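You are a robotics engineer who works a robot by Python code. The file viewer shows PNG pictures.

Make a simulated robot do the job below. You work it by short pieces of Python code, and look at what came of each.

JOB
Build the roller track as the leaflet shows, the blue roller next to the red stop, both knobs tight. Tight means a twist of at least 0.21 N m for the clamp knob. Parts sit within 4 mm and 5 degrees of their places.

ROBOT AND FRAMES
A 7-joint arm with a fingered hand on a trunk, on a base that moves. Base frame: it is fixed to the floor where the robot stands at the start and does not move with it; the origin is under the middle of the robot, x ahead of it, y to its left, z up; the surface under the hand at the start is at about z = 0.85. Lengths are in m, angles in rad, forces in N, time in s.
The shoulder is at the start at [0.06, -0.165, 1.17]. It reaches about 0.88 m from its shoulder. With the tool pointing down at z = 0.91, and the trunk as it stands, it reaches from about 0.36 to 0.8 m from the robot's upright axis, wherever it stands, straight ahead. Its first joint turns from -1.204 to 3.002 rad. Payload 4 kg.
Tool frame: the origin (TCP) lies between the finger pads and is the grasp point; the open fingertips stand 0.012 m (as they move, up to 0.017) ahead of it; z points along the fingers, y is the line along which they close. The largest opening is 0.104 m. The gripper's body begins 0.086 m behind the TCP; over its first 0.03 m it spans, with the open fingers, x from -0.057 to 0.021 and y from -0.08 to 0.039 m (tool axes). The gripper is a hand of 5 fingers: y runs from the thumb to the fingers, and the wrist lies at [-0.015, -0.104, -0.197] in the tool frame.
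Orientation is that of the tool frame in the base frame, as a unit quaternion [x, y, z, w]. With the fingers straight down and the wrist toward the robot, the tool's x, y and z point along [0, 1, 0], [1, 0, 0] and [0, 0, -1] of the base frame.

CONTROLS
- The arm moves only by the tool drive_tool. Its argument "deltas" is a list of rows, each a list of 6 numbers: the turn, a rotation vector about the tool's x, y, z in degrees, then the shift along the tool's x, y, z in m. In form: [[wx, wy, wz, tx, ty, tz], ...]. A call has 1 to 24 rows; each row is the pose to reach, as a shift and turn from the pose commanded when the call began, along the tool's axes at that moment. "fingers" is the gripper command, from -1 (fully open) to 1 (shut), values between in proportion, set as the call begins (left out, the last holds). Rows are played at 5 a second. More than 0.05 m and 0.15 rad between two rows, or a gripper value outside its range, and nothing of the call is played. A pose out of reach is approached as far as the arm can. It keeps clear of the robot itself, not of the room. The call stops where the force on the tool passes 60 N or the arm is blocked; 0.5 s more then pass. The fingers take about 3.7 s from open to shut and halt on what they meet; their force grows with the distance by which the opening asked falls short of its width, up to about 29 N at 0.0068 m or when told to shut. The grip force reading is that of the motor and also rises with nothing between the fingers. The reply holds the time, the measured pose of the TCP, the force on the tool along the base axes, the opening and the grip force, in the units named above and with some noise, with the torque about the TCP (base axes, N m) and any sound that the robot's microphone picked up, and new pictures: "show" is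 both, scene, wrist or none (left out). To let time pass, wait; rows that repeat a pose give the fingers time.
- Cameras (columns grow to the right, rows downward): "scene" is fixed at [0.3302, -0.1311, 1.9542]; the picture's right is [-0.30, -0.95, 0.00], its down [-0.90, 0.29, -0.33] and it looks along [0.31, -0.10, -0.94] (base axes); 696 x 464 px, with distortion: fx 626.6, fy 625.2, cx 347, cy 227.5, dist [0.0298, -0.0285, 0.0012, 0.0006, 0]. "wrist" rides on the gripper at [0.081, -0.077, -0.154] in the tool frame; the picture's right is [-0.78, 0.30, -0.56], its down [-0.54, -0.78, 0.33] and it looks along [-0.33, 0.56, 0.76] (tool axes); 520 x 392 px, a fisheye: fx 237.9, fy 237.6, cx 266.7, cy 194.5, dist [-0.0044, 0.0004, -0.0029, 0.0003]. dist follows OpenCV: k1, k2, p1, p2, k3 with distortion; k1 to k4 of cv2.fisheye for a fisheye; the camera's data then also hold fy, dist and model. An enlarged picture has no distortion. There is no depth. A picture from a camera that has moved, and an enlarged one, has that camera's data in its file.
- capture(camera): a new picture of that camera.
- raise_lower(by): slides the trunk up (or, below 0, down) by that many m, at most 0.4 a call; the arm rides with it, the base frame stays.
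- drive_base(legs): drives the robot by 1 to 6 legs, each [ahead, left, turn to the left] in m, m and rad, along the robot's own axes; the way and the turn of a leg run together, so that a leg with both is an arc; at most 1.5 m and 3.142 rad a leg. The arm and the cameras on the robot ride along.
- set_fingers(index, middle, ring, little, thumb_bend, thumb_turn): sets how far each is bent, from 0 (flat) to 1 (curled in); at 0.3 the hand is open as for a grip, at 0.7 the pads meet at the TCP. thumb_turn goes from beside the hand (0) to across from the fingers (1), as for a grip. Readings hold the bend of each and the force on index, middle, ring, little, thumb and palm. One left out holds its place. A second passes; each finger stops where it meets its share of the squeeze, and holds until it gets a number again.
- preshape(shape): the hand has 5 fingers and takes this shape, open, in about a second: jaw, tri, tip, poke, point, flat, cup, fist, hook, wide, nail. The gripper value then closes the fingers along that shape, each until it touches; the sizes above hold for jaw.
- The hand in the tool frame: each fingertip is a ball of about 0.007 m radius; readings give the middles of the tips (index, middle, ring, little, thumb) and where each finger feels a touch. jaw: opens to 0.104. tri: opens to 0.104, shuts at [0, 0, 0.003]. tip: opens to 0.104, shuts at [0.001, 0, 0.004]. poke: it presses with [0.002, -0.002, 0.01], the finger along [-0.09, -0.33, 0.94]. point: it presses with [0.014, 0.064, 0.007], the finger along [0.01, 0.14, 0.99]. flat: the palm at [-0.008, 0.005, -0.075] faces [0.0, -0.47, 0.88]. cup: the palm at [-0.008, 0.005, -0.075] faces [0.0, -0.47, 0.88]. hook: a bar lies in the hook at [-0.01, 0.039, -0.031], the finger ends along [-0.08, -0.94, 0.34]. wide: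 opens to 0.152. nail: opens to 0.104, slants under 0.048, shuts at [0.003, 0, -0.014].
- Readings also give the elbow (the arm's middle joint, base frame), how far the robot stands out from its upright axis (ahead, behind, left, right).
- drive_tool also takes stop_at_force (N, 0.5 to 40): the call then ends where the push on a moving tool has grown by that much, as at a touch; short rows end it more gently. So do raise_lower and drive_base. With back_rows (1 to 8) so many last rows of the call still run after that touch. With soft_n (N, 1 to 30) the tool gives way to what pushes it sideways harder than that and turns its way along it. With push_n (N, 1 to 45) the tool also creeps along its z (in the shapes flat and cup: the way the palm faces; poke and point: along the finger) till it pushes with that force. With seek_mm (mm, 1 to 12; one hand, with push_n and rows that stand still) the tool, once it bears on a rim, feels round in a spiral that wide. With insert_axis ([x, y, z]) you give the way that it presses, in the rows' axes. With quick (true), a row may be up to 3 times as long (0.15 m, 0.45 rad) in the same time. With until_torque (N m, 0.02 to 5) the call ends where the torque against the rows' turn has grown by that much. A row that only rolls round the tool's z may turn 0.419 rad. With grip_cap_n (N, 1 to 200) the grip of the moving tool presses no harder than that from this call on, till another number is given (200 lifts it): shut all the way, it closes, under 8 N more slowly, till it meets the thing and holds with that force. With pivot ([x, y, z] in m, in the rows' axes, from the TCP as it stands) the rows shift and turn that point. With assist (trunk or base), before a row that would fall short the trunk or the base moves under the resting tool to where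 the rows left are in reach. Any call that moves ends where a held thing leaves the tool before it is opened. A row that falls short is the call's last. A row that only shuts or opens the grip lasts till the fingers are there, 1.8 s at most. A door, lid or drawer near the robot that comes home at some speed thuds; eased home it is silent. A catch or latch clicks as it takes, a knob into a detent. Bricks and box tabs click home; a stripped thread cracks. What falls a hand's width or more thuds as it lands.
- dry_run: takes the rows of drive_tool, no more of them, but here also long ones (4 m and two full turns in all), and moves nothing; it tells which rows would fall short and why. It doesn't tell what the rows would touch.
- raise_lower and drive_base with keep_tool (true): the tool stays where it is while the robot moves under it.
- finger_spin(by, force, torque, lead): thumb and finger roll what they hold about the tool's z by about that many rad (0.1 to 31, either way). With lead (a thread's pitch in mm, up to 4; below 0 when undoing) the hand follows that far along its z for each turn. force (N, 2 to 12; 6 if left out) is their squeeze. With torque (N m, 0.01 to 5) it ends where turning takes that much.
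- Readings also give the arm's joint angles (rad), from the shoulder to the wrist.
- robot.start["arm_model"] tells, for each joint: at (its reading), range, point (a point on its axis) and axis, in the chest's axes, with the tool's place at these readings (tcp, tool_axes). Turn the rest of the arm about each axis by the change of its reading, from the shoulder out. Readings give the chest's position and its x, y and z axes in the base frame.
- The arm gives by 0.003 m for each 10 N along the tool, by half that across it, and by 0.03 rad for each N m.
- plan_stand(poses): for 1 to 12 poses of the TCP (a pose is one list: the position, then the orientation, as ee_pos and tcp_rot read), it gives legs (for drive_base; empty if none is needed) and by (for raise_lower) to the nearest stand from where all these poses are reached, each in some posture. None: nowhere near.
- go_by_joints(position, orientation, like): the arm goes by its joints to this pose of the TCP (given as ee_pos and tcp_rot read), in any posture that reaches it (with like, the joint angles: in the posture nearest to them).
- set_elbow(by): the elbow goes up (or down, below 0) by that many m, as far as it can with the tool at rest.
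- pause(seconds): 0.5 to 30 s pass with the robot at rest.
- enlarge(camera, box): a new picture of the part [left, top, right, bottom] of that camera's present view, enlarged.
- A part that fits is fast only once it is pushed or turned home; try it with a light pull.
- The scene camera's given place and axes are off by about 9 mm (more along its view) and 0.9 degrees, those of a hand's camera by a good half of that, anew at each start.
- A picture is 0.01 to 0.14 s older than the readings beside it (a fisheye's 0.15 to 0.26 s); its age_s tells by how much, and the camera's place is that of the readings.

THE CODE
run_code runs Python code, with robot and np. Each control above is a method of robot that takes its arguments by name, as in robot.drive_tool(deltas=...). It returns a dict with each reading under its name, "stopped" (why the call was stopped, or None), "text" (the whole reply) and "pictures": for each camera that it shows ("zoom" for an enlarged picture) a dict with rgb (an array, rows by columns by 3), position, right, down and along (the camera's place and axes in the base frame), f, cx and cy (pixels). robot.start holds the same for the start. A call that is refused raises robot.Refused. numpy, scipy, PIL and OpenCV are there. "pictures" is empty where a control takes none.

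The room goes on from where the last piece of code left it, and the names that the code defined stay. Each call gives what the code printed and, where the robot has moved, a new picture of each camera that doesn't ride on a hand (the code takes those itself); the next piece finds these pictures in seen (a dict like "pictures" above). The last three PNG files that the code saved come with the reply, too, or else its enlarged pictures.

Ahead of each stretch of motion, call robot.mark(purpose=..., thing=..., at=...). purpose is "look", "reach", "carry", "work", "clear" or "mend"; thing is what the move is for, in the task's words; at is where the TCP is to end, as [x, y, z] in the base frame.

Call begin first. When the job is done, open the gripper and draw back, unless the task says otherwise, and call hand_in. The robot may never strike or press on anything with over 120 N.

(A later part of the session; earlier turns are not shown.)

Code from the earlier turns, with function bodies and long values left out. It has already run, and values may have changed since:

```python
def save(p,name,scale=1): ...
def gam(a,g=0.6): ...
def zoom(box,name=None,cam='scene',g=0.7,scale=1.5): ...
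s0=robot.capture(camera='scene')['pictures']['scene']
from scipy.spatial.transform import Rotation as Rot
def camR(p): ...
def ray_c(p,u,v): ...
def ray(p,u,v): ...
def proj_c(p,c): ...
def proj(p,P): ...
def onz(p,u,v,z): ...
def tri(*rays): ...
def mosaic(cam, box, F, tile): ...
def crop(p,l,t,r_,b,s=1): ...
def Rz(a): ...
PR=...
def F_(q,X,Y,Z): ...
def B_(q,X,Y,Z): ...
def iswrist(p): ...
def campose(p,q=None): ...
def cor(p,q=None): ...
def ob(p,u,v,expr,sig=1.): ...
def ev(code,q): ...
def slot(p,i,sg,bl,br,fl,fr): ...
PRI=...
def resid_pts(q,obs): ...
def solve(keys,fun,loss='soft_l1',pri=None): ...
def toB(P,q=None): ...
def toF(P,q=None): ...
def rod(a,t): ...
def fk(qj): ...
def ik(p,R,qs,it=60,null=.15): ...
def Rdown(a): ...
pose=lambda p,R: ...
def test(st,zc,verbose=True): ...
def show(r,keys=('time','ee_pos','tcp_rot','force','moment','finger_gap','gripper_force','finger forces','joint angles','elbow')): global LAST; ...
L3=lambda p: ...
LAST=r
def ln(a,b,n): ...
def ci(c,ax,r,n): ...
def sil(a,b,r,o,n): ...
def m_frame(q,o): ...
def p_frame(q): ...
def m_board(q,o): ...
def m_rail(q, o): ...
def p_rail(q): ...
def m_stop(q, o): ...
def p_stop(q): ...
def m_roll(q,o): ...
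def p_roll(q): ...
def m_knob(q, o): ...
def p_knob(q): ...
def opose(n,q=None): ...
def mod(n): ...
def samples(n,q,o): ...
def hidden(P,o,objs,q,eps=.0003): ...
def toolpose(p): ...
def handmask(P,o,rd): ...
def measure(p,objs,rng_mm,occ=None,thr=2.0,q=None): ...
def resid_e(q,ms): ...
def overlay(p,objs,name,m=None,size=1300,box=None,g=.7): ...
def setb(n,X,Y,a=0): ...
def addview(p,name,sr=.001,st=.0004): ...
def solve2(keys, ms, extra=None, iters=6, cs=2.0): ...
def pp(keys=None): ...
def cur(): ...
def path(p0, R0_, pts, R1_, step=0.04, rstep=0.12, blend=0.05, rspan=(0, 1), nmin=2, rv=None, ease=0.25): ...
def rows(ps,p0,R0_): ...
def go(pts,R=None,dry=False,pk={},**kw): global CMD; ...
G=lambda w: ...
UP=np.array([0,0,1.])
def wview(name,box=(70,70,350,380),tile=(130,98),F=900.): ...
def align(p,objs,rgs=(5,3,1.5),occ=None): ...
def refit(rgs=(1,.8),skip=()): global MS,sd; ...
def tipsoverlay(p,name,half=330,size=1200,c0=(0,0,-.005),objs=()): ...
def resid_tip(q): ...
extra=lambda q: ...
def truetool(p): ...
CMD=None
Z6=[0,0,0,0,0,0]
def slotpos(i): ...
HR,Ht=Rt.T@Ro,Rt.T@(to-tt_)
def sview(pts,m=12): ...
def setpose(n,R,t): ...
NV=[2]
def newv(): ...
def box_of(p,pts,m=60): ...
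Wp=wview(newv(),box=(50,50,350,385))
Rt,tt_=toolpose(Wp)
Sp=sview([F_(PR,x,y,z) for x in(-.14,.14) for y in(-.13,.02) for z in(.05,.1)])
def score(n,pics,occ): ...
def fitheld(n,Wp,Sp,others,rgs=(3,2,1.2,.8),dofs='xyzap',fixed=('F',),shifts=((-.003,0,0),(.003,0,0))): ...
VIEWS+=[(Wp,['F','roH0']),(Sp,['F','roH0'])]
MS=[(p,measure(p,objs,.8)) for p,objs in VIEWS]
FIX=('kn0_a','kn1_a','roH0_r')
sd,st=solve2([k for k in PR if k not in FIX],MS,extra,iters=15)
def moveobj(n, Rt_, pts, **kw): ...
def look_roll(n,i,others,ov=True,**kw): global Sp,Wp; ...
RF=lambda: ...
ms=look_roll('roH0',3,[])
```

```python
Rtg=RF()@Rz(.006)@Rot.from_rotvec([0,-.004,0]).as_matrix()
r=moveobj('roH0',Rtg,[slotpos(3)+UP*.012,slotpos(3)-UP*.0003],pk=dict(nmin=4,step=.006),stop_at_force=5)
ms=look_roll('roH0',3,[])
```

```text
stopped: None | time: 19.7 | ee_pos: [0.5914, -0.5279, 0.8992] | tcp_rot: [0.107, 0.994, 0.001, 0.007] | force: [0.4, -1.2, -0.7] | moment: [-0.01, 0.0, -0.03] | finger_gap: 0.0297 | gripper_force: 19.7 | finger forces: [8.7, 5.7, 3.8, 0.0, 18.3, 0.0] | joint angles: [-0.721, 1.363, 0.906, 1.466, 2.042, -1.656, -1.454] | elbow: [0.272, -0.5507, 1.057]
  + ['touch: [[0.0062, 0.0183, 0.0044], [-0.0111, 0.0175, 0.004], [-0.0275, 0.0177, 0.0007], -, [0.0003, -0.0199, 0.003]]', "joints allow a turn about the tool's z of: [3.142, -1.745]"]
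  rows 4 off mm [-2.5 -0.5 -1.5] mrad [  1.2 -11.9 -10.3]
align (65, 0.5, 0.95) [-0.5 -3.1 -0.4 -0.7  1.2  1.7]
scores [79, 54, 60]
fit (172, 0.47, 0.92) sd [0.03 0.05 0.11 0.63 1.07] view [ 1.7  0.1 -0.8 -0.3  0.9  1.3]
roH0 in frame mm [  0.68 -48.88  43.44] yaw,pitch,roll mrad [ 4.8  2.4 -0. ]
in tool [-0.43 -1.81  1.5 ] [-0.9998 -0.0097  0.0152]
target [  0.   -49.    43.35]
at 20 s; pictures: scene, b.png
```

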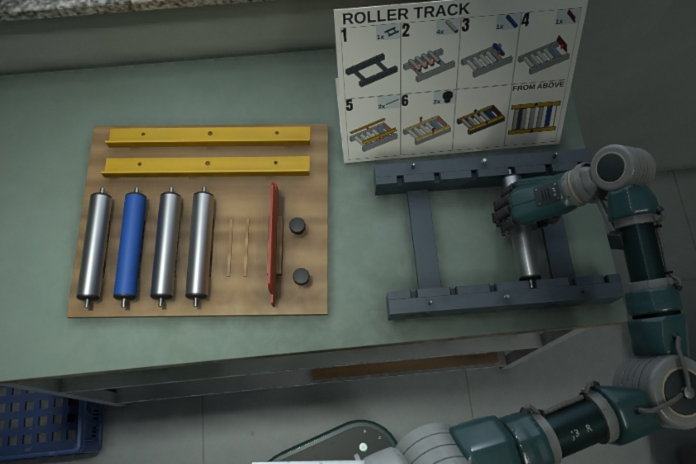

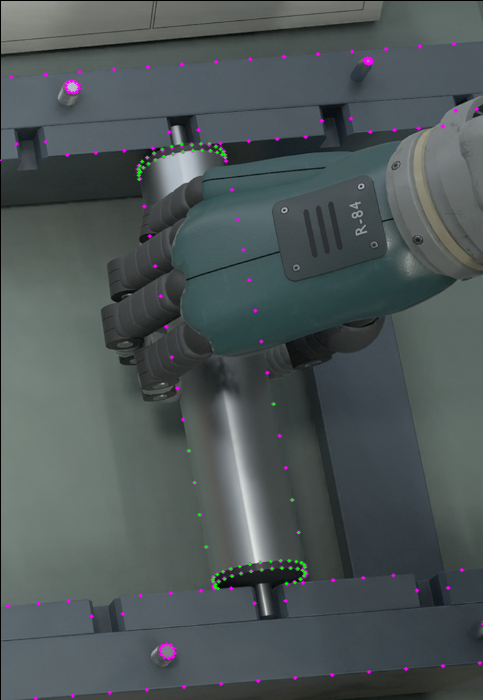

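```python
robot.mark(purpose='clear',thing='grey roller',at=L3(cur()[0]+UP*.1))
r=show(robot.drive_tool(deltas=[Z6],fingers=G(.045)));print(r['fingertips'])
r=show(robot.raise_lower(by=.1));CMD=None
print(r['chest position'])
def grasp_roll(n):
    Ro,to=opose(n);return to+UP*.0015-Ro[:,1]*.0005,Rdown(PR[n+'_a']+np.pi/2)
for n in('ro1','ro4'):
    pg,Rg=grasp_roll(n);p0=cur()[0]
    go([np.r_[pg[:2],p0[2]+.005],pg],Rg,dry=True,pk=dict(blend=.04,step=.05,ease=.2))
```

```text
stopped: None | time: 21.0 | ee_pos: [0.5914, -0.5284, 0.8992] | tcp_rot: [0.106, 0.994, 0.002, 0.006] | force: [-0.9, -0.5, 0.7] | moment: [0.01, 0.01, -0.02] | finger_gap: 0.0441 | gripper_force: 0.1 | finger forces: [0.1, 0.0, 0.1, 0.0, 0.0, 0.0] | joint angles: [-0.719, 1.365, 0.904, 1.463, 2.044, -1.656, -1.456] | elbow: [0.272, -0.5507, 1.057]
  + ['mean force: [0.22, -0.05, -0.68]', "joints allow a turn about the tool's z of: [3.142, -1.745]"]
[[0.0061, 0.0294, 0.0033], [-0.0113, 0.03, 0.0039], [-0.0273, 0.0299, -0.0001], [-0.0432, 0.0323, -0.0113], [0.0008, -0.0307, 0.0024]]
stopped: None | time: 22.8 | ee_pos: [0.5911, -0.528, 1.0005] | tcp_rot: [0.105, 0.994, 0.001, 0.004] | force: [-0.5, -0.5, -0.9] | moment: [0.04, 0.0, 0.02] | finger_gap: 0.0445 | gripper_force: 0.0 | finger forces: [0.0, 0.0, 0.1, 0.1, 0.1, 0.0] | joint angles: [-0.789, 1.377, 0.951, 1.463, 2.063, -1.646, -1.459] | elbow: [0.272, -0.5588, 1.1622]
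[0.1885, -0.0649, 1.2021]
17 rows every row is in reach
fingertips at the last pose, as now bent (base frame): [[0.741, 0.053, 0.879], [0.758, 0.049, 0.879], [0.773, 0.044, 0.883], [0.789, 0.041, 0.895], [0.729, -0.006, 0.88]]
22 rows every row is in reach
fingertips at the last pose, as now bent (base frame): [[0.797, 0.236, 0.878], [0.814, 0.232, 0.879], [0.829, 0.227, 0.883], [0.845, 0.225, 0.895], [0.785, 0.177, 0.88]]
at 23 s; pictures: scene
```

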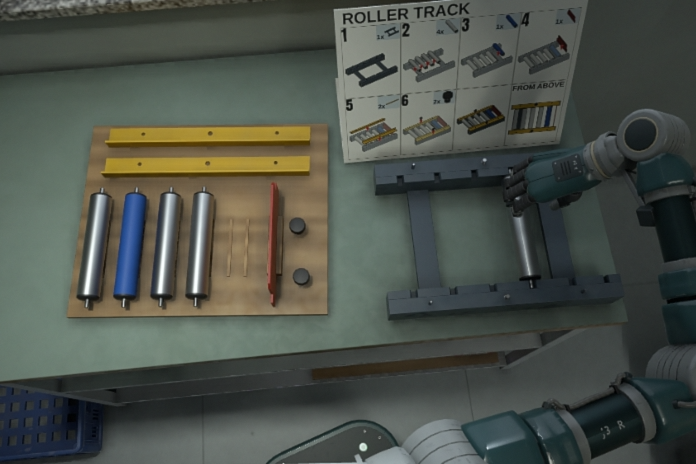

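```python
def simarm(ps,null=0.,every=3,qj=None):
    Rc=np.array(LAST['chest axes']).T;oc=np.array(LAST['chest position']);qj=np.array(LAST['joint angles']) if qj is None else qj
    for i,(p,R) in enumerate(ps):
        qj,e,m,el=ik(Rc.T@(p-oc),Rc.T@R,qj,it=10,null=null)
        if i%every==0 or i==len(ps)-1: print(np.round(p,3),np.round(qj,2),round(e,4),round(m,2),np.round(Rc@el+oc,3))
    return qj
pg,Rg=grasp_roll('ro1');p0=cur()[0]
ps=path(*cur(),[np.r_[pg[:2],p0[2]+.005],pg],Rg,blend=.04,step=.01,ease=0)
for nl in(0,.02): simarm(ps,nl,8);print()
```

```text
[ 0.594 -0.518  1.001] [-0.79  1.39  0.94  1.47  2.08 -1.62 -1.45] 0.0 0.36 [ 0.273 -0.557  1.161]
[ 0.614 -0.441  1.001] [-0.8   1.44  0.89  1.67  2.1  -1.45 -1.27] 0.0 0.35 [ 0.285 -0.558  1.172]
[ 0.635 -0.365  1.002] [-0.83  1.56  0.83  1.81  2.13 -1.24 -1.11] 0.0 0.32 [ 0.315 -0.556  1.2  ]
[ 0.655 -0.288  1.003] [-0.89  1.75  0.8   1.89  2.17 -1.01 -0.96] 0.0 0.26 [ 0.363 -0.543  1.238]
[ 0.676 -0.211  1.003] [-0.96  1.97  0.82  1.92  2.19 -0.82 -0.81] 0.0 0.19 [ 0.421 -0.512  1.275]
[ 0.697 -0.134  1.004] [-1.02  2.21  0.85  1.89  2.2  -0.67 -0.66] 0.0 0.13 [ 0.478 -0.463  1.303]
[ 0.717 -0.057  1.005] [-1.07  2.44  0.89  1.79  2.22 -0.57 -0.52] 0.0 0.08 [ 0.525 -0.401  1.32 ]
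[0.737 0.016 0.992] [-1.15  2.57  0.99  1.66  2.13 -0.55 -0.37] 0.0407 0.0 [ 0.552 -0.362  1.311]
[0.739 0.023 0.914] [-1.15  2.57  0.85  1.64  2.17 -0.36 -0.42] 0.1106 0.0 [ 0.552 -0.364  1.309]
[0.739 0.023 0.884] [-1.15  2.57  0.8   1.63  2.19 -0.28 -0.45] 0.1382 0.0 [ 0.552 -0.364  1.308]

[ 0.594 -0.518  1.001] [-0.78  1.39  0.93  1.47  2.07 -1.63 -1.45] 0.0 0.37 [ 0.273 -0.557  1.161]
[ 0.614 -0.441  1.001] [-0.73  1.43  0.83  1.67  2.09 -1.46 -1.26] 0.0 0.42 [ 0.285 -0.557  1.168]
[ 0.635 -0.365  1.002] [-0.71  1.56  0.71  1.81  2.13 -1.24 -1.11] 0.0 0.44 [ 0.315 -0.556  1.199]
[ 0.655 -0.288  1.003] [-0.75  1.78  0.64  1.89  2.21 -0.98 -0.99] 0.0 0.4 [ 0.364 -0.541  1.251]
[ 0.676 -0.211  1.003] [-0.85  2.02  0.66  1.92  2.28 -0.76 -0.87] 0.0 0.3 [ 0.423 -0.505  1.296]
[ 0.697 -0.134  1.004] [-0.94  2.26  0.73  1.89  2.32 -0.61 -0.74] 0.0 0.21 [ 0.478 -0.453  1.323]
[ 0.717 -0.057  1.005] [-1.01  2.48  0.8   1.79  2.33 -0.53 -0.6 ] 0.0 0.09 [ 0.524 -0.392  1.336]
[0.737 0.016 0.992] [-1.15  2.57  0.98  1.66  2.14 -0.55 -0.37] 0.0406 0.0 [ 0.552 -0.362  1.311]
[0.739 0.023 0.914] [-1.15  2.57  0.85  1.64  2.16 -0.36 -0.42] 0.1107 0.0 [ 0.552 -0.364  1.309]
[0.739 0.023 0.884] [-1.15  2.57  0.8   1.63  2.19 -0.28 -0.45] 0.1383 0.0 [ 0.552 -0.364  1.308]
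at 23 s; pictures: none, as the robot has not moved
```

```python
def swivel(qj,dz):
    qj=np.array(qj,float);p,R,pts,_=fk(qj);z0=pts[3][2]
    for k in range(600):
        pp_,RR,pts,axs=fk(qj)
        if (pts[3][2]-z0)*np.sign(dz)>=abs(dz): break
        J=np.r_[np.cross(axs,pp_-pts).T,axs.T];n=np.linalg.svd(J)[2][-1]
        if (fk(qj+.001*n)[2][3][2]-pts[3][2])*dz<0: n=-n
        qj=ik(p,R,qj+.01*n,it=3,null=0)[0]
    return qj
for dz in(-.04,-.07):
    print(dz);simarm(ps,0,10,swivel(LAST['joint angles'],dz))
```

```text
-0.04
[ 0.594 -0.518  1.001] [-0.36  1.3   0.67  1.47  1.93 -1.75 -1.39] 0.0 0.25 [ 0.282 -0.549  1.121]
[ 0.619 -0.422  1.001] [-0.33  1.37  0.5   1.71  2.   -1.5  -1.17] 0.0 0.5 [ 0.295 -0.553  1.141]
[ 0.645 -0.326  1.002] [-0.42  1.74  0.3   1.86  2.26 -1.04 -1.1 ] 0.0 0.61 [ 0.339 -0.547  1.251]
[ 0.671 -0.23   1.003] [-0.69  2.05  0.45  1.92  2.42 -0.73 -1.01] 0.0 0.45 [ 0.412 -0.503  1.317]
[ 0.697 -0.134  1.004] [-0.85  2.33  0.59  1.89  2.5  -0.54 -0.87] 0.0 0.23 [ 0.479 -0.437  1.349]
[ 0.722 -0.038  1.005] [-0.97  2.57  0.71  1.76  2.51 -0.46 -0.7 ] 0.0105 0.0 [ 0.528 -0.368  1.355]
[0.739 0.023 0.954] [-1.15  2.57  0.92  1.64  2.14 -0.46 -0.38] 0.078 0.0 [ 0.552 -0.363  1.31 ]
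[0.739 0.023 0.884] [-1.15  2.57  0.8   1.63  2.19 -0.28 -0.45] 0.1382 0.0 [ 0.552 -0.364  1.308]
-0.07
[ 0.594 -0.518  1.001] [-0.15  1.21  0.6   1.47  1.82 -1.86 -1.36] 0.0 0.14 [ 0.295 -0.539  1.09 ]
[ 0.619 -0.422  1.001] [-0.06  1.22  0.4   1.71  1.86 -1.67 -1.11] 0.0 0.34 [ 0.307 -0.538  1.091]
[ 0.645 -0.326  1.002] [ 0.29  1.22 -0.03  1.86  1.82 -1.5  -0.86] 0.0 0.51 [ 0.348 -0.531  1.095]
[ 0.671 -0.23   1.003] [ 0.61  1.   -0.32  1.92  1.62 -1.53 -0.61] 0.0 0.48 [ 0.415 -0.488  1.058]
[ 0.697 -0.134  1.004] [ 0.8   0.76 -0.51  1.89  1.43 -1.55 -0.42] 0.0 0.46 [ 0.479 -0.425  1.038]
[ 0.722 -0.038  1.005] [ 0.94  0.52 -0.66  1.76  1.26 -1.53 -0.31] 0.0 0.47 [ 0.53  -0.351  1.036]
[0.739 0.023 0.954] [ 0.92  0.38 -0.77  1.63  1.13 -1.42 -0.31] 0.0 0.59 [ 0.537 -0.306  1.019]
[0.739 0.023 0.884] [ 0.81  0.39 -0.8   1.58  1.07 -1.3  -0.38] 0.0 0.71 [ 0.515 -0.309  0.991]
at 23 s; pictures: none, as the robot has not moved
```

```python
def chest(): return np.array(LAST['chest axes']).T,np.array(LAST['chest position'])
def ikw(p,R,seed,null=0.,it=40):
    Rc,oc=chest();qj,e,m,el=ik(Rc.T@(p-oc),Rc.T@R,seed,it=it,null=null);return qj,e,m,Rc@el+oc
def simj(qa,qb,n=11):
    Rc,oc=chest()
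    for s in np.linspace(0,1,n):
        p,R,pts,_=fk(qa+(qb-qa)*s);p=Rc@p+oc;print(np.round(p,3),'F',np.round(toF(p),3),'z',np.round((Rc@R)[:,2],2),'elbow',np.round(Rc@pts[3]+oc,2))
qa=np.array(LAST['joint angles'])
for hh in(1.0,1.05):
    qb,e,m,el=ikw(np.r_[pg[:2],hh],Rg,[1.4,.4,-1.4,1.6,1.44,-1,-.3]);print(qb,e,el);simj(qa,qb)
```

```text
[ 1.4026  0.5838 -1.3513  1.6417  1.5328 -1.0671 -0.1561] 3.718564060680854e-16 [ 0.5698 -0.3603  1.1566]
[ 0.589 -0.524  1.001] F [-0.003 -0.046  0.144] z [ 0.01 -0.   -1.  ] elbow [ 0.27 -0.56  1.16]
[ 0.591 -0.51   0.965] F [-0.004 -0.031  0.108] z [-0.04  0.06 -1.  ] elbow [ 0.27 -0.55  1.13]
[ 0.604 -0.477  0.931] F [0.002 0.003 0.074] z [-0.08  0.13 -0.99] elbow [ 0.27 -0.54  1.09]
[ 0.628 -0.428  0.904] F [0.013 0.057 0.048] z [-0.12  0.2  -0.97] elbow [ 0.3  -0.53  1.06]
[ 0.657 -0.365  0.89 ] F [0.028 0.125 0.034] z [-0.15  0.26 -0.95] elbow [ 0.33 -0.51  1.04]
[ 0.688 -0.292  0.891] F [0.041 0.203 0.034] z [-0.18  0.29 -0.94] elbow [ 0.37 -0.49  1.02]
[ 0.713 -0.215  0.904] F [0.049 0.283 0.048] z [-0.19  0.29 -0.94] elbow [ 0.41 -0.47  1.02]
[ 0.731 -0.14   0.928] F [0.049 0.36  0.071] z [-0.19  0.25 -0.95] elbow [ 0.46 -0.44  1.04]
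[ 0.738 -0.072  0.954] F [0.041 0.428 0.098] z [-0.16  0.19 -0.97] elbow [ 0.51 -0.41  1.06]
[ 0.739 -0.017  0.979] F [0.029 0.483 0.123] z [-0.09  0.1  -0.99] elbow [ 0.54 -0.39  1.1 ]
[0.739 0.023 1.   ] F [0.019 0.521 0.143] z [-0.  0. -1.] elbow [ 0.57 -0.36  1.16]
[ 1.4811  0.5745 -1.3117  1.6324  1.5924 -1.1455 -0.1396] 4.029691424904184e-16 [ 0.5737 -0.3573  1.1802]
[ 0.589 -0.524  1.001] F [-0.003 -0.046  0.144] z [ 0.01 -0.   -1.  ] elbow [ 0.27 -0.56  1.16]
[ 0.591 -0.509  0.969] F [-0.004 -0.03   0.112] z [-0.04  0.06 -1.  ] elbow [ 0.27 -0.55  1.13]
[ 0.606 -0.475  0.939] F [0.003 0.006 0.082] z [-0.07  0.14 -0.99] elbow [ 0.28 -0.54  1.09]
[ 0.631 -0.425  0.917] F [0.016 0.06  0.061] z [-0.11  0.22 -0.97] elbow [ 0.3  -0.53  1.06]
[ 0.662 -0.362  0.909] F [0.032 0.129 0.052] z [-0.14  0.28 -0.95] elbow [ 0.33 -0.51  1.04]
[ 0.694 -0.29   0.915] F [0.046 0.206 0.059] z [-0.17  0.32 -0.93] elbow [ 0.37 -0.49  1.03]
[ 0.719 -0.213  0.935] F [0.054 0.287 0.079] z [-0.19  0.32 -0.93] elbow [ 0.42 -0.46  1.03]
[ 0.736 -0.139  0.964] F [0.053 0.363 0.107] z [-0.19  0.28 -0.94] elbow [ 0.47 -0.44  1.04]
[ 0.742 -0.072  0.996] F [0.044 0.43  0.139] z [-0.16  0.21 -0.97] elbow [ 0.51 -0.41  1.08]
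[ 0.741 -0.016  1.026] F [0.031 0.483 0.169] z [-0.1   0.11 -0.99] elbow [ 0.55 -0.38  1.12]
[0.739 0.023 1.05 ] F [0.019 0.521 0.193] z [-0.  0. -1.] elbow [ 0.57 -0.36  1.18]
at 23 s; pictures: none, as the robot has not moved
```

```python
pg,Rg=grasp_roll('ro1');p0=cur()[0]
way=[np.r_[pg[:2],p0[2]+.01],pg+UP*.06]
ps=path(*cur(),way,Rg,blend=.06);d=robot.dry_run(deltas=rows(ps,*cur()));print(len(ps),d['text'])
if d['text'].startswith('every row'):
    robot.mark(purpose='reach',thing='grey roller',at=L3(pg))
    r=go(way,Rg,pk=dict(blend=.06));print(r['chest position'])
```

```text
21 every row is in reach
fingertips at the last pose, as now bent (base frame): [[0.741, 0.053, 0.939], [0.757, 0.049, 0.939], [0.773, 0.044, 0.943], [0.789, 0.042, 0.955], [0.729, -0.006, 0.94]]
stopped: None | time: 28.4 | ee_pos: [0.7382, 0.0245, 0.9421] | tcp_rot: [0.147, 0.989, 0.001, -0.002] | force: [-0.5, 1.0, -0.7] | moment: [-0.01, -0.03, -0.01] | finger_gap: 0.0445 | gripper_force: 0.1 | finger forces: [0.1, 0.0, 0.0, 0.0, 0.1, 0.0] | joint angles: [0.901, 0.396, -0.791, 1.639, 1.124, -1.386, -0.302] | elbow: [0.5331, -0.3094, 1.0161]
  + ["joints allow a turn about the tool's z of: [1.571, -2.618]"]
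  rows 21 off mm [-0.4  1.3 -2.1] mrad [2.6 3.7 4.3]
[0.1916, -0.0616, 1.2056]
at 28 s; pictures: scene
```

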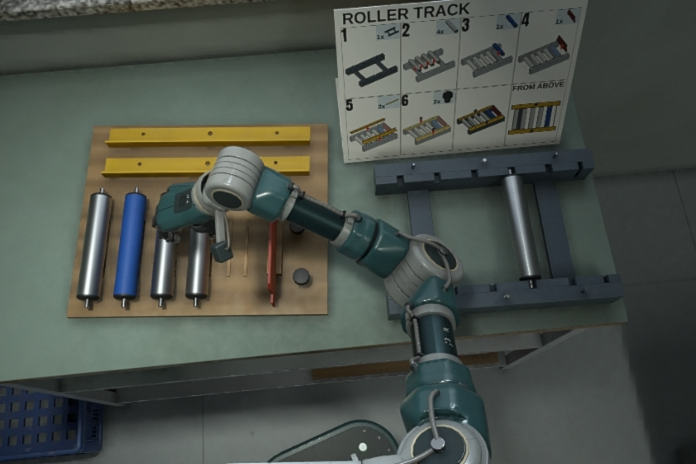

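```python
r=show(robot.set_elbow(by=.075));CMD=None
BOARD=['B','ro1','ro2','ro3','ro4','st','ra0','ra1','kn0','kn1']
def look_board(n,box=(70,70,330,360)):
    global Wp
    Wp=wview(newv(),box=box,tile=(170,128),F=700.);align(Wp,BOARD,(5,4,3,2,1))
    Rt,tt_=truetool(Wp);R,t=opose(n);print(n,'in tool',np.round(Rt.T@(t-tt_)*1e3,1),Rt.T@R[:,0],'true-read',np.round((tt_-cur()[0])*1e3,1));return Rt,tt_
Rt,tt_=look_board('ro1')
overlay(Wp,BOARD,'a.png',size=900,box=box_of(Wp,[B_(PR,x,y,0) for x in(-.19,.05) for y in(-.05,.2)]))
```

```text
stopped: None | time: 29.6 | ee_pos: [0.7383, 0.0247, 0.9442] | tcp_rot: [0.147, 0.989, 0.001, -0.001] | force: [-0.1, -0.1, -0.5] | moment: [0.03, -0.01, 0.02] | finger_gap: 0.0445 | gripper_force: 0.1 | finger forces: [0.0, 0.0, 0.1, 0.0, 0.1, 0.0] | joint angles: [1.157, 0.546, -1.178, 1.641, 1.347, -1.117, -0.201] | elbow: [0.5569, -0.3497, 1.0876]
align (288, 0.29, 0.9) [-2.2 -1.3  0.9 -0.3  0.6  0.5]
ro1 in tool [-1.3 -2.1 60.9] [-1.     -0.0039 -0.0005] true-read [-0.1  1.4 -0.6]
at 30 s; pictures: scene, a.png
```

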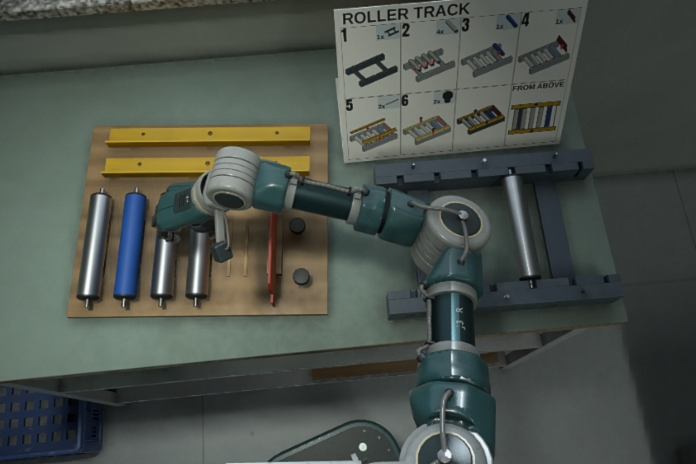

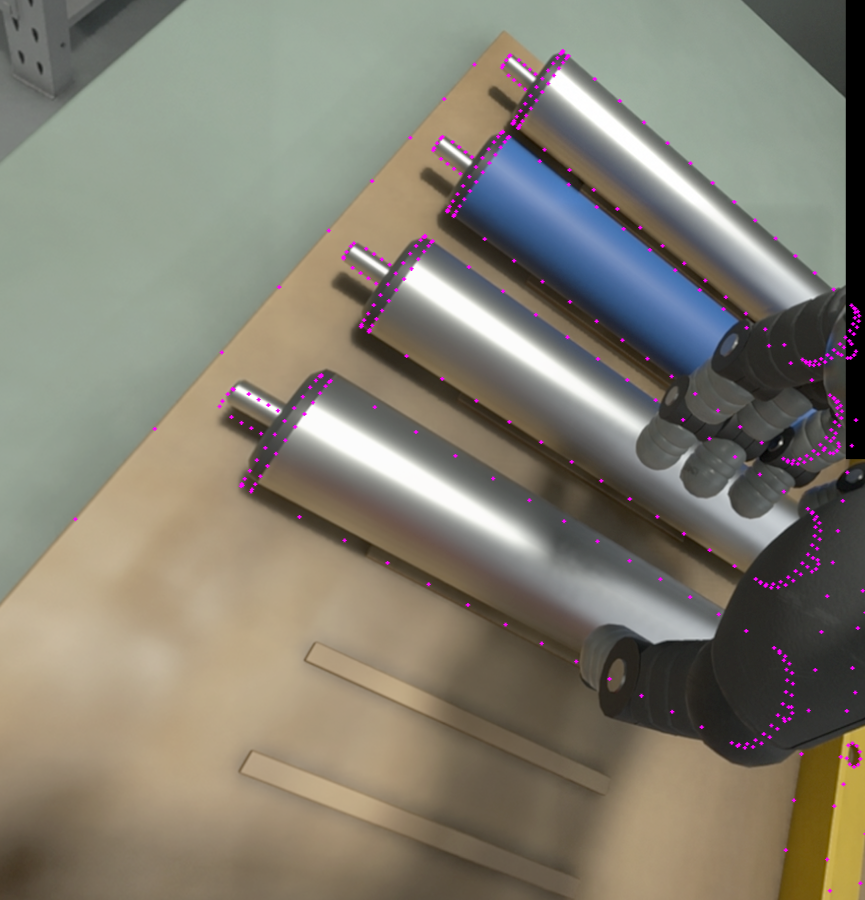

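```python
PR_cal=dict(PR)
def tooltrue_go(Rt,tt_,pts,Rg,**kw):
    # move so that the tool, now truly at (Rt,tt_), goes through pts and ends with Rg
    p0,R0_=CMD or cur();return go([np.array(p)+p0-tt_ for p in pts],Rg@Rt.T@R0_,**kw)
def pick_roll(n,thing,fit=True,dy=.0012):
    global HR,Ht
    if fit: fitheld(n,Wp,None,[b for b in BOARD if b!=n],dofs='xya',fixed=[b for b in BOARD if b!=n],rgs=(4,3,2,1.2,.8))
    print('moved',np.round((toB(opose(n)[1])-toB(opose(n,PR_cal)[1]))*1e3,1))
    Rt,tt_=truetool(Wp);Ro,to=opose(n);pg=to+UP*.0015-Ro[:,1]*dy;Rg=Rdown(PR[n+'_a']+np.pi/2+.008)
    robot.mark(purpose='reach',thing=thing,at=L3(pg))
    r=tooltrue_go(Rt,tt_,[pg+UP*.03,pg],Rg,pk=dict(step=.012,blend=.01,rspan=(0,.5)))
    Rt,tt_=Rg,pg
    if r['stopped'] or np.linalg.norm(r['force'])>6: return False
    r=show(robot.drive_tool(deltas=[Z6],fingers=1,grip_cap_n=20))
    HR,Ht=Rt.T@Ro,Rt.T@(to-tt_);return r['gripper_force']>12
ok=pick_roll('ro1','grey roller');print(ok)
```

```text
scores [47, 29, 37]
fit (308, 0.29, 0.94) sd [0.05 0.08 1.05] view [-1.9 -1.1  1.  -0.3  0.5  0.5]
ro1 in frame mm [ 19.57 524.72  26.05] yaw,pitch,roll mrad [-70.5   0.    0. ]
in tool [-1.33  0.85 60.84] [-1.     -0.0037 -0.0009]
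moved [0. 3. 0.]
stopped: None | time: 31.3 | ee_pos: [0.7386, 0.0245, 0.8854] | tcp_rot: [0.147, 0.989, 0.001, -0.001] | force: [0.4, 1.3, 0.0] | moment: [0.01, -0.04, 0.02] | finger_gap: 0.0445 | gripper_force: 0.1 | finger forces: [0.2, 0.4, 0.1, 0.0, 0.1, 0.0] | joint angles: [1.082, 0.543, -1.23, 1.588, 1.309, -1.014, -0.258] | elbow: [0.5465, -0.3487, 1.069]
  + ['touch: [-, [-0.0119, 0.0499, -0.004], -, -, -]', "joints allow a turn about the tool's z of: [3.142, -2.618]"]
  rows 7 off mm [-0.8  0.5  0.5] mrad [ 0.   0.9 -4.3]
stopped: None | time: 32.6 | ee_pos: [0.7386, 0.0247, 0.8854] | tcp_rot: [0.145, 0.989, 0.002, 0.0] | force: [0.5, 1.0, -0.2] | moment: [0.0, -0.03, 0.11] | finger_gap: 0.0317 | gripper_force: 19.0 | finger forces: [10.0, 5.4, 3.6, 0.0, 17.6, 0.0] | joint angles: [1.08, 0.543, -1.229, 1.588, 1.311, -1.014, -0.262] | elbow: [0.5465, -0.3487, 1.069]
  + ['mean force: [0.39, 0.43, -0.13]', 'touch: [[0.0062, 0.0199, 0.0043], [-0.0114, 0.0185, 0.0031], [-0.0269, 0.0191, 0.0006], -, [0.0004, -0.0184, 0.0029]]', "joints allow a turn about the tool's z of: [3.142, -2.618]"]
True
at 33 s; pictures: scene
```

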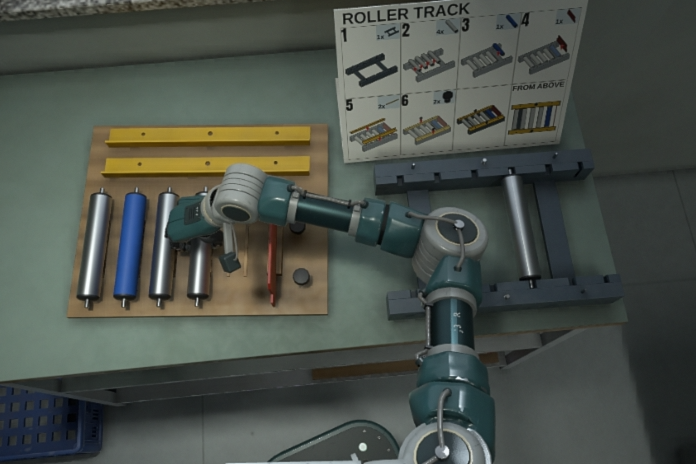

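```python
PLACED=['roH0']
def carry_roll(src,n,i,thing,hov=.022):
    BOARD.remove(src)
    Rf=Rdown(PR['fa']+np.pi/2+.014);pf=slotpos(i)-Rf@Ht;p0,R0_=CMD or cur()
    way=[np.r_[p0[:2],1.005],np.r_[pf[:2],1.005],pf+UP*hov];pk=dict(blend=.06,rspan=(.2,.85),step=.048,ease=.18)
    ps=path(p0,R0_,way,Rf,**pk);d=robot.dry_run(deltas=rows(ps,p0,R0_));print(len(ps),d['text'].split('\n')[0])
    if not d['text'].startswith('every row'): return
    robot.mark(purpose='carry',thing=thing,at=L3(pf))
    r=go(way,Rf,pk=pk);p,R=cur();setpose(n,RF(),p+R@Ht)
    return look_roll(n,i,PLACED)
ms=carry_roll('ro1','roH1',2,'grey roller')
```

```text
17 every row is in reach
stopped: stopped in row 6: the held thing left the tool; the commanded pose is now the measured one | time: 34.1 | ee_pos: [0.7194, -0.042, 1.0044] | tcp_rot: [0.146, 0.989, -0.003, 0.0] | force: [-0.4, -0.4, 0.4] | moment: [-0.01, -0.01, 0.01] | finger_gap: 0.0041 | gripper_force: 0.1 | finger forces: [0.1, 0.0, 0.0, 0.0, 0.1, 0.1] | joint angles: [1.206, 0.731, -1.084, 1.798, 1.48, -1.225, -0.211] | elbow: [0.5349, -0.4074, 1.1169]
  + ["joints allow a turn about the tool's z of: [3.491, -2.793]", 'stopped in row 6: the held thing left the tool; the commanded pose is now the measured one']
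  rows 17 off mm [113.7 420.8  80.9] mrad [ -6.    0.6 -78.5]
Traceback (most recent call last):
  File "code38", line 11, in carry_roll
    return look_roll(n,i,PLACED)
  File "code29", line 14, in look_roll
    align(Wp,['F'],(4,3,2,1),['F',n]+others);ms=fitheld(n,Wp,Sp,['F']+others,**kw);print('target',np.round(toF(slotpos(i))*1e3,2))
    ~~~~~^^^^^^^^^^^^^^^^^^^^^^^^^^^^^^^^^^^
  File "code20", line 7, in align
    for rg in rgs: s_,st=solve2(keys,[(p,measure(p,objs,rg,occ))],cs=max(2,rg*2))
                         ~~~~~~^^^^^^^^^^^^^^^^^^^^^^^^^^^^^^^^^^^^^^^^^^^^^^^^^^
  File "code17", line 35, in solve2
    r=np.concatenate(rs)
ValueError: need at least one array to concatenate
at 34 s; pictures: scene, 194_zoom.png, 195_zoom.png, 196_zoom.png
```

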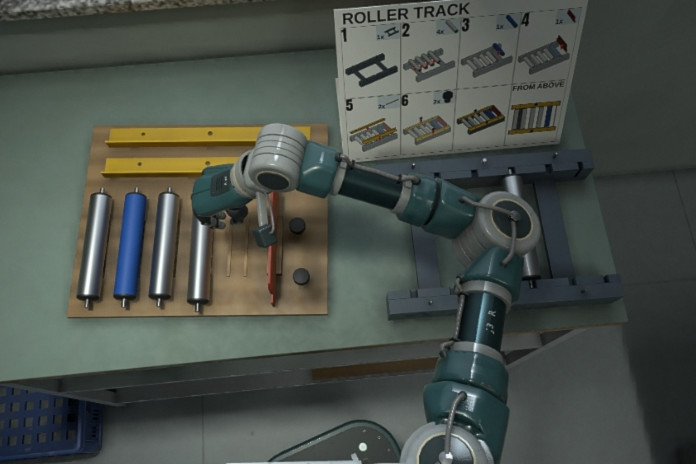

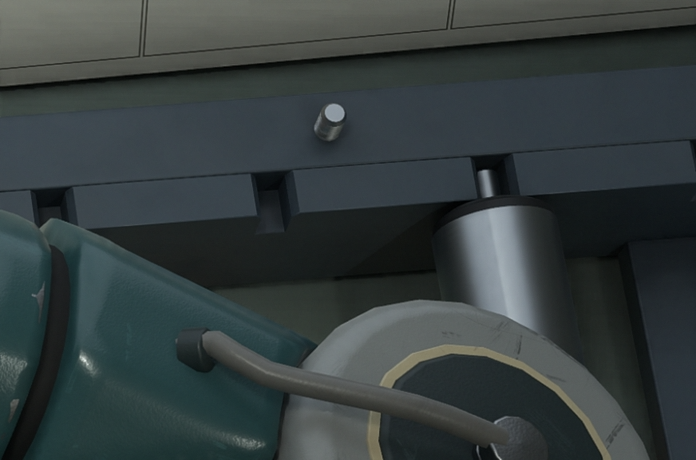

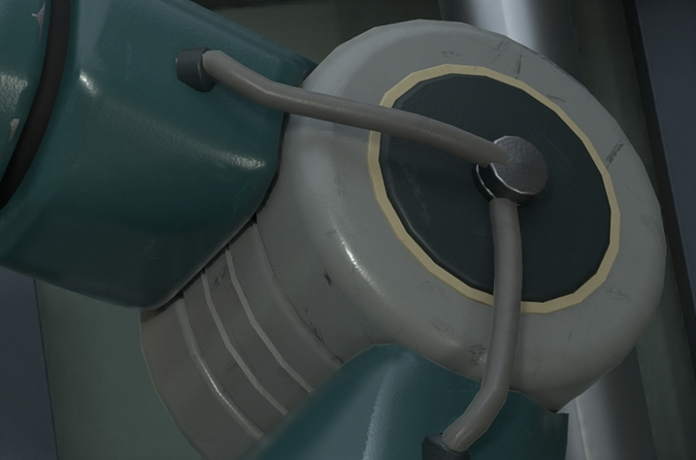

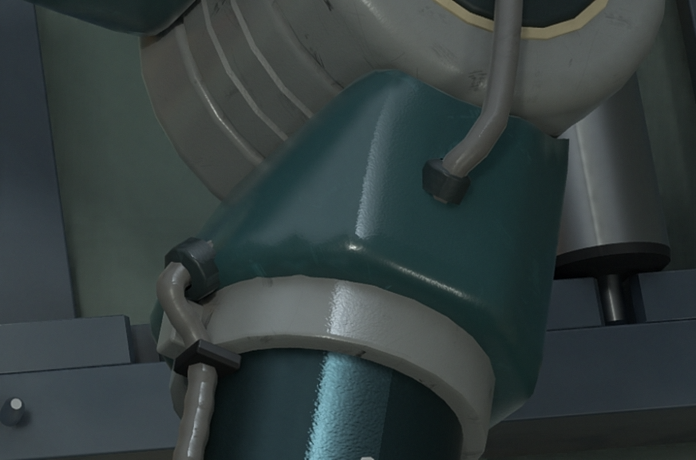

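```python
BOARD.insert(1,'ro1')
Wp=wview(newv(),box=(70,50,330,360));Sp=sview([B_(PR,x,y,.02) for x in(-.2,.06) for y in(-.04,.21)])
align(Wp,[b for b in BOARD if b not in('ro1','ro2')],(5,4,3,2,1),BOARD)
for n in('ro1','ro2'):
    ms=fitheld(n,Wp,Sp,[b for b in BOARD if b!=n],dofs='xya',fixed=[b for b in BOARD if b not in('ro1','ro2')],rgs=(6,4,3,2,1.2,.8),shifts=[(x,0,0) for x in(-.012,-.009,-.006,-.003,.003)])
    print('moved',np.round((toB(opose(n)[1])-toB(opose(n,PR_cal)[1]))*1e3,1))
overlay(Sp,BOARD,'a.png',size=1100);overlay(Wp,BOARD,'b.png',size=1000,box=box_of(Wp,[B_(PR,x,y,0) for x in(-.19,.05) for y in(-.05,.2)]))
```

```text
align (338, 0.45, 0.94) [ 2.6 -3.9 -1.9 -1.5 -3.1 -0.1]
scores [36, 81, 57, 35, 42, 37]
fit (453, 0.51, 0.92) sd [0.03 0.06 0.74] view [ 1.7 -2.4 -2.  -1.1 -2.9  0.3]
ro1 in frame mm [  9.89 523.29  26.05] yaw,pitch,roll mrad [-54.9   0.    0. ]
in tool [ 10.64  71.86 122.15] [-0.9999  0.0132 -0.0005]
moved [-9.5  0.9  0. ]
scores [133, 57, 66, 59, 94, 92]
fit (507, 0.45, 0.95) sd [0.03 0.03 0.41] view [ 1.8 -2.9 -1.8 -1.2 -2.9  0.2]
ro2 in frame mm [ 24.06 588.55  26.05] yaw,pitch,roll mrad [-70.8   0.    0. ]
in tool [  0.94 137.94 121.95] [-1.     -0.0028 -0.0001]
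moved [0. 3. 0.]
at 34 s; pictures: a.png, b.png
```

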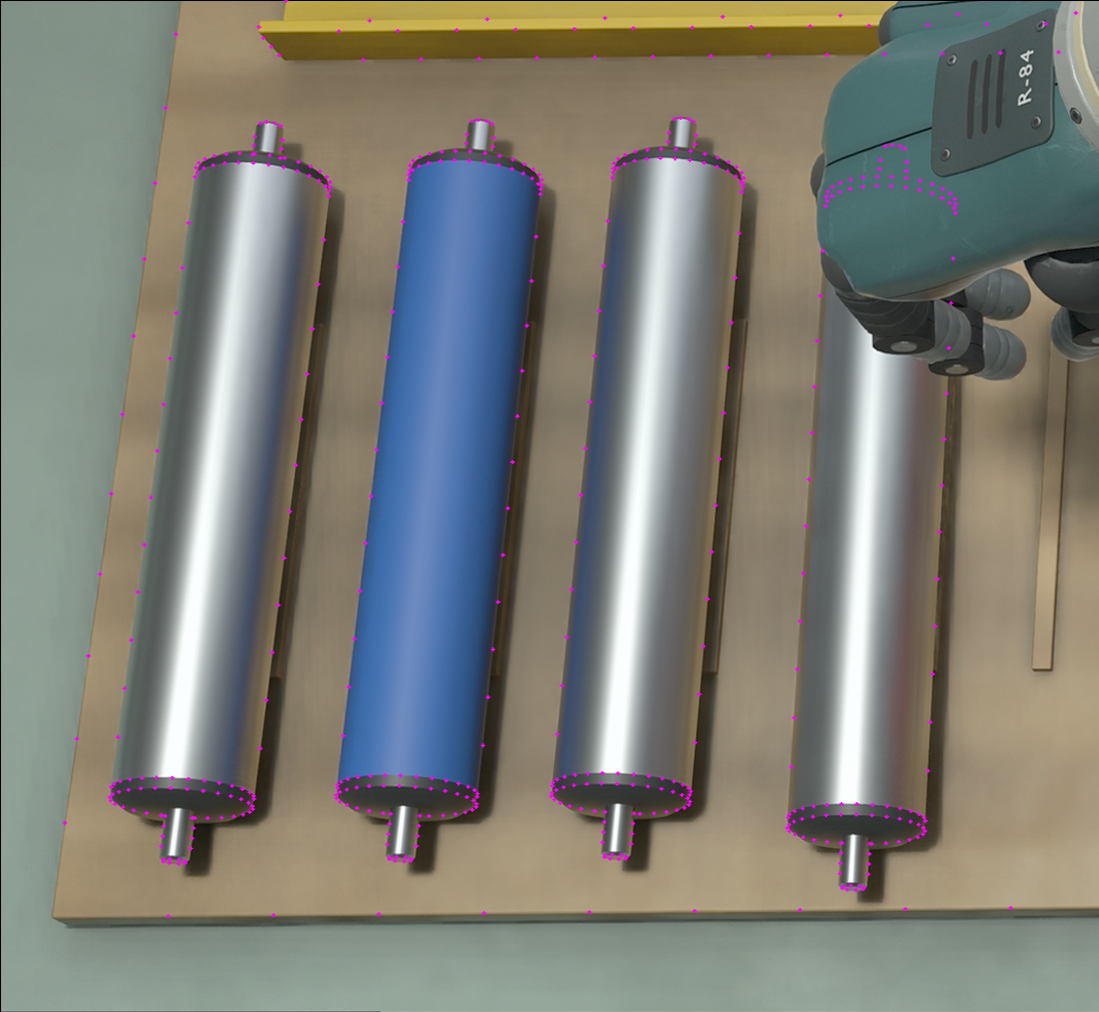

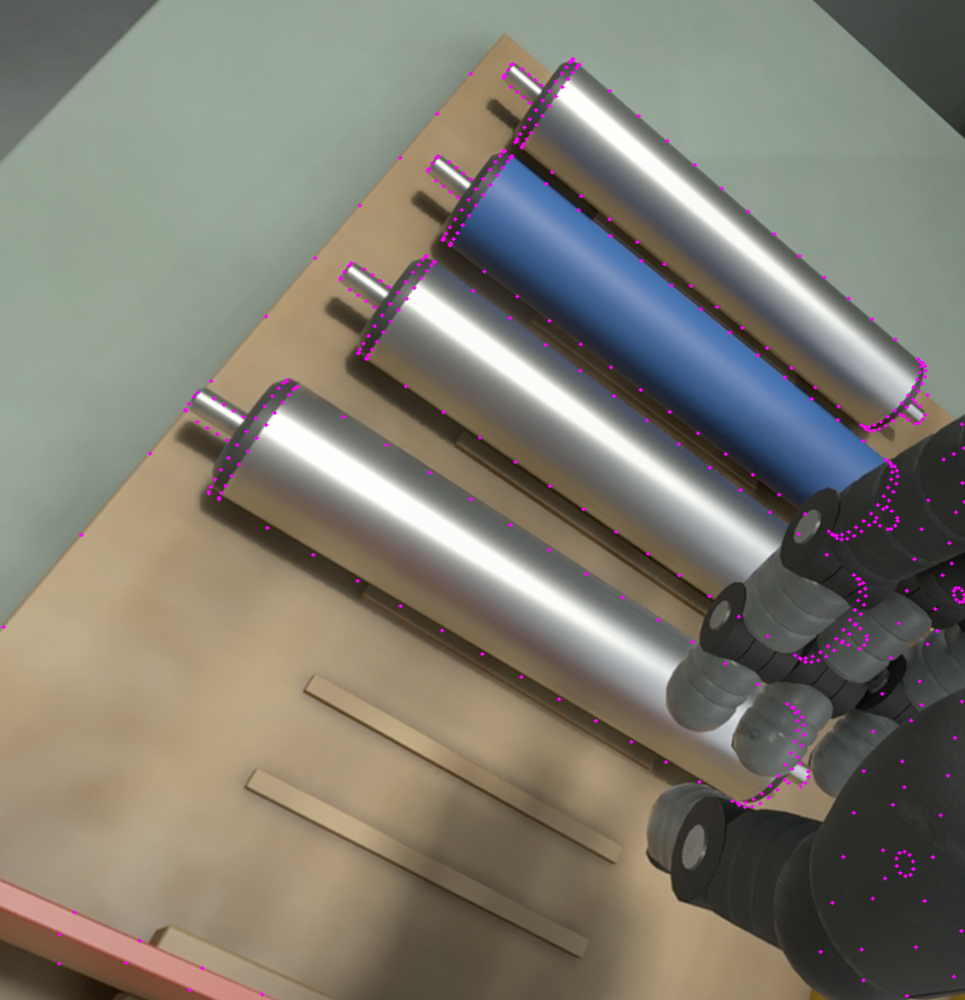

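```python
TILT=Rot.from_rotvec([-np.radians(3),0,0]).as_matrix()
def grasp_roll(n,dy=.0008):
    Ro,to=opose(n);return to-UP*.0035-Ro[:,1]*dy-Ro[:,0]*.002,Rdown(PR[n+'_a']+np.pi/2+.008)@TILT
pg,Rg=grasp_roll('ro1')
robot.mark(purpose='mend',thing='grey roller',at=L3(pg))
r=go([pg+UP*.115,pg+UP*.045],Rg,pk=dict(blend=.05,step=.02),fingers=G(.042));print(r['fingertips'])
Rt,tt_=look_board('ro1')
```

```text
stopped: None | time: 36.4 | ee_pos: [0.7277, 0.0247, 0.9224] | tcp_rot: [0.139, 0.99, 0.029, 0.003] | force: [0.3, 0.1, 0.5] | moment: [0.02, 0.0, -0.02] | finger_gap: 0.0404 | gripper_force: 0.1 | finger forces: [0.1, 0.1, 0.0, 0.1, 0.0, 0.0] | joint angles: [1.075, 0.574, -1.152, 1.684, 1.323, -1.051, -0.232] | elbow: [0.5408, -0.3581, 1.0697]
  + ["joints allow a turn about the tool's z of: [2.967, -2.618]"]
  rows 9 off mm [-0.  -2.4 -1.8] mrad [ 6.3  0.4 -3.4]
[[0.0064, 0.0271, 0.0042], [-0.0112, 0.0282, 0.0039], [-0.0265, 0.0289, -0.0003], [-0.0434, 0.03, -0.0124], [-0.0002, -0.0287, 0.0029]]
align (283, 0.37, 0.91) [-2.9  0.7 -0.4 -0.1  0.4 -0.5]
ro1 in tool [-2.6 -1.  40.8] [-1.     -0.0026 -0.003 ] true-read [-0.5  2.2  1.1]
at 36 s; pictures: scene, 220_zoom.png, 221_zoom.png, 222_zoom.png
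```

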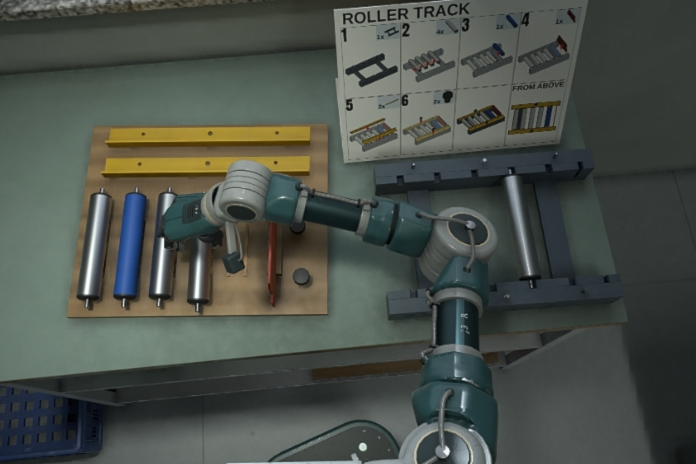

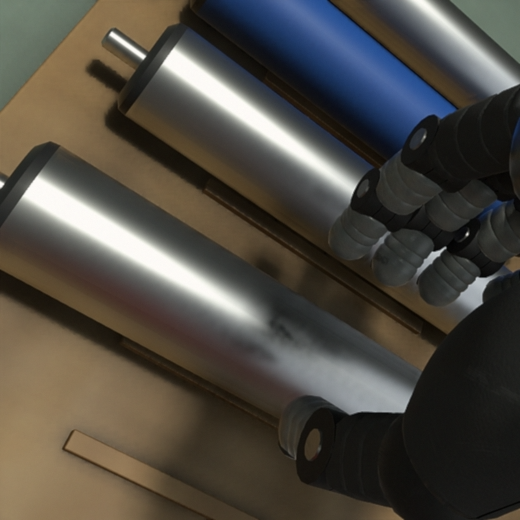

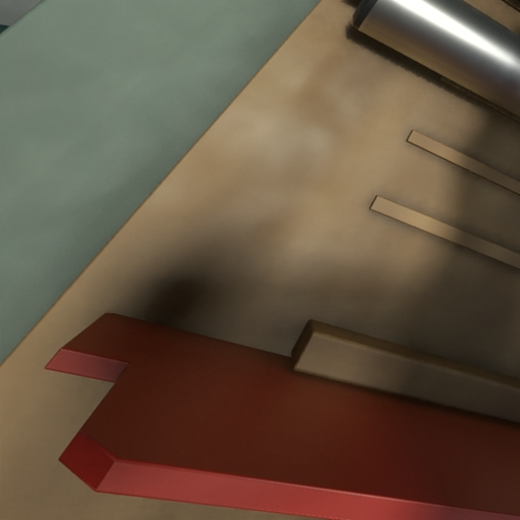

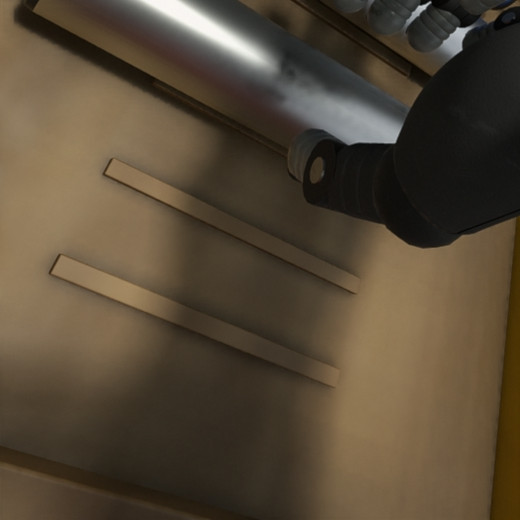

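```python
def wcap(name='a.png',s=1.3):
    w=robot.capture(camera='wrist')['pictures']['wrist'];save(gam(w,.7),name,s);return w
def pick_roll(n,thing,fit=True,purpose='reach',dy=.0008):
    global HR,Ht
    if fit: fitheld(n,Wp,None,[b for b in BOARD if b!=n],dofs='xya',fixed=[b for b in BOARD if b!=n],rgs=(4,3,2,1.2,.8))
    Rt,tt_=truetool(Wp);Ro,to=opose(n);pg,Rg=grasp_roll(n,dy)
    robot.mark(purpose=purpose,thing=thing,at=L3(pg))
    r=tooltrue_go(Rt,tt_,[pg+UP*.025,pg],Rg,pk=dict(step=.01,blend=.01,rspan=(0,.5)),stop_at_force=8)
    if r['stopped'] or np.linalg.norm(r['force'])>6: return False
    r=show(robot.drive_tool(deltas=[Z6],fingers=1,grip_cap_n=25))
    HR,Ht=Rg.T@Ro,Rg.T@(to-pg);return r['gripper_force']>12
ok=pick_roll('ro1','grey roller',fit=False,purpose='mend');print(ok)
if ok:
    robot.mark(purpose='carry',thing='grey roller',at=L3(slotpos(2)))
    r=go([CMD[0]+UP*.02],pk=dict(step=.006))
wcap()
```

```text
stopped: None | time: 38.6 | ee_pos: [0.7287, 0.0246, 0.8791] | tcp_rot: [0.136, 0.99, 0.028, 0.005] | force: [1.1, 0.7, -0.1] | moment: [-0.01, 0.0, -0.02] | finger_gap: 0.0407 | gripper_force: 0.0 | finger forces: [0.1, 0.1, 0.1, 0.0, 0.0, 0.0] | joint angles: [1.019, 0.565, -1.192, 1.634, 1.295, -0.972, -0.29] | elbow: [0.5354, -0.3586, 1.0542]
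  + ["joints allow a turn about the tool's z of: [3.142, -2.618]"]
  rows 6 off mm [ 0.4 -2.7 -0.8] mrad [ 5.5 -0.9 -2.7]
stopped: None | time: 39.9 | ee_pos: [0.7288, 0.0249, 0.8789] | tcp_rot: [0.134, 0.991, 0.027, 0.007] | force: [2.1, 2.0, 0.6] | moment: [0.05, -0.05, 0.11] | finger_gap: 0.028 | gripper_force: 25.1 | finger forces: [14.0, 6.3, 3.2, 2.0, 23.2, 0.1] | joint angles: [1.019, 0.565, -1.192, 1.634, 1.297, -0.972, -0.295] | elbow: [0.5333, -0.3596, 1.0509]
  + ['mean force: [0.54, 1.11, -0.01]', 'touch: [[0.0073, 0.019, 0.0038], [-0.0099, 0.0183, 0.003], [-0.0282, 0.0185, 0.0005], [-0.0422, 0.0165, -0.0096], [0.0003, -0.0185, 0.0018]]', "joints allow a turn about the tool's z of: [3.142, -2.618]"]
True
stopped: None | time: 41.2 | ee_pos: [0.7281, 0.0247, 0.8984] | tcp_rot: [0.136, 0.99, 0.028, 0.006] | force: [-0.2, -0.7, -1.7] | moment: [-0.04, 0.03, 0.01] | finger_gap: 0.0276 | gripper_force: 24.5 | finger forces: [13.7, 6.0, 2.6, 0.9, 23.4, 0.0] | joint angles: [1.047, 0.571, -1.176, 1.658, 1.307, -1.007, -0.267] | elbow: [0.5383, -0.3575, 1.0612]
  + ['touch: [[0.0069, 0.0191, 0.0034], [-0.0092, 0.0182, 0.003], [-0.0268, 0.018, 0.0004], [-0.043, 0.0142, -0.0095], [0.0019, -0.0184, 0.002]]', "joints allow a turn about the tool's z of: [3.142, -2.618]"]
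  rows 5 off mm [-0.2 -2.6 -1.5] mrad [ 5.2 -2.9 -2.8]
at 41 s; pictures: scene, a.png
```

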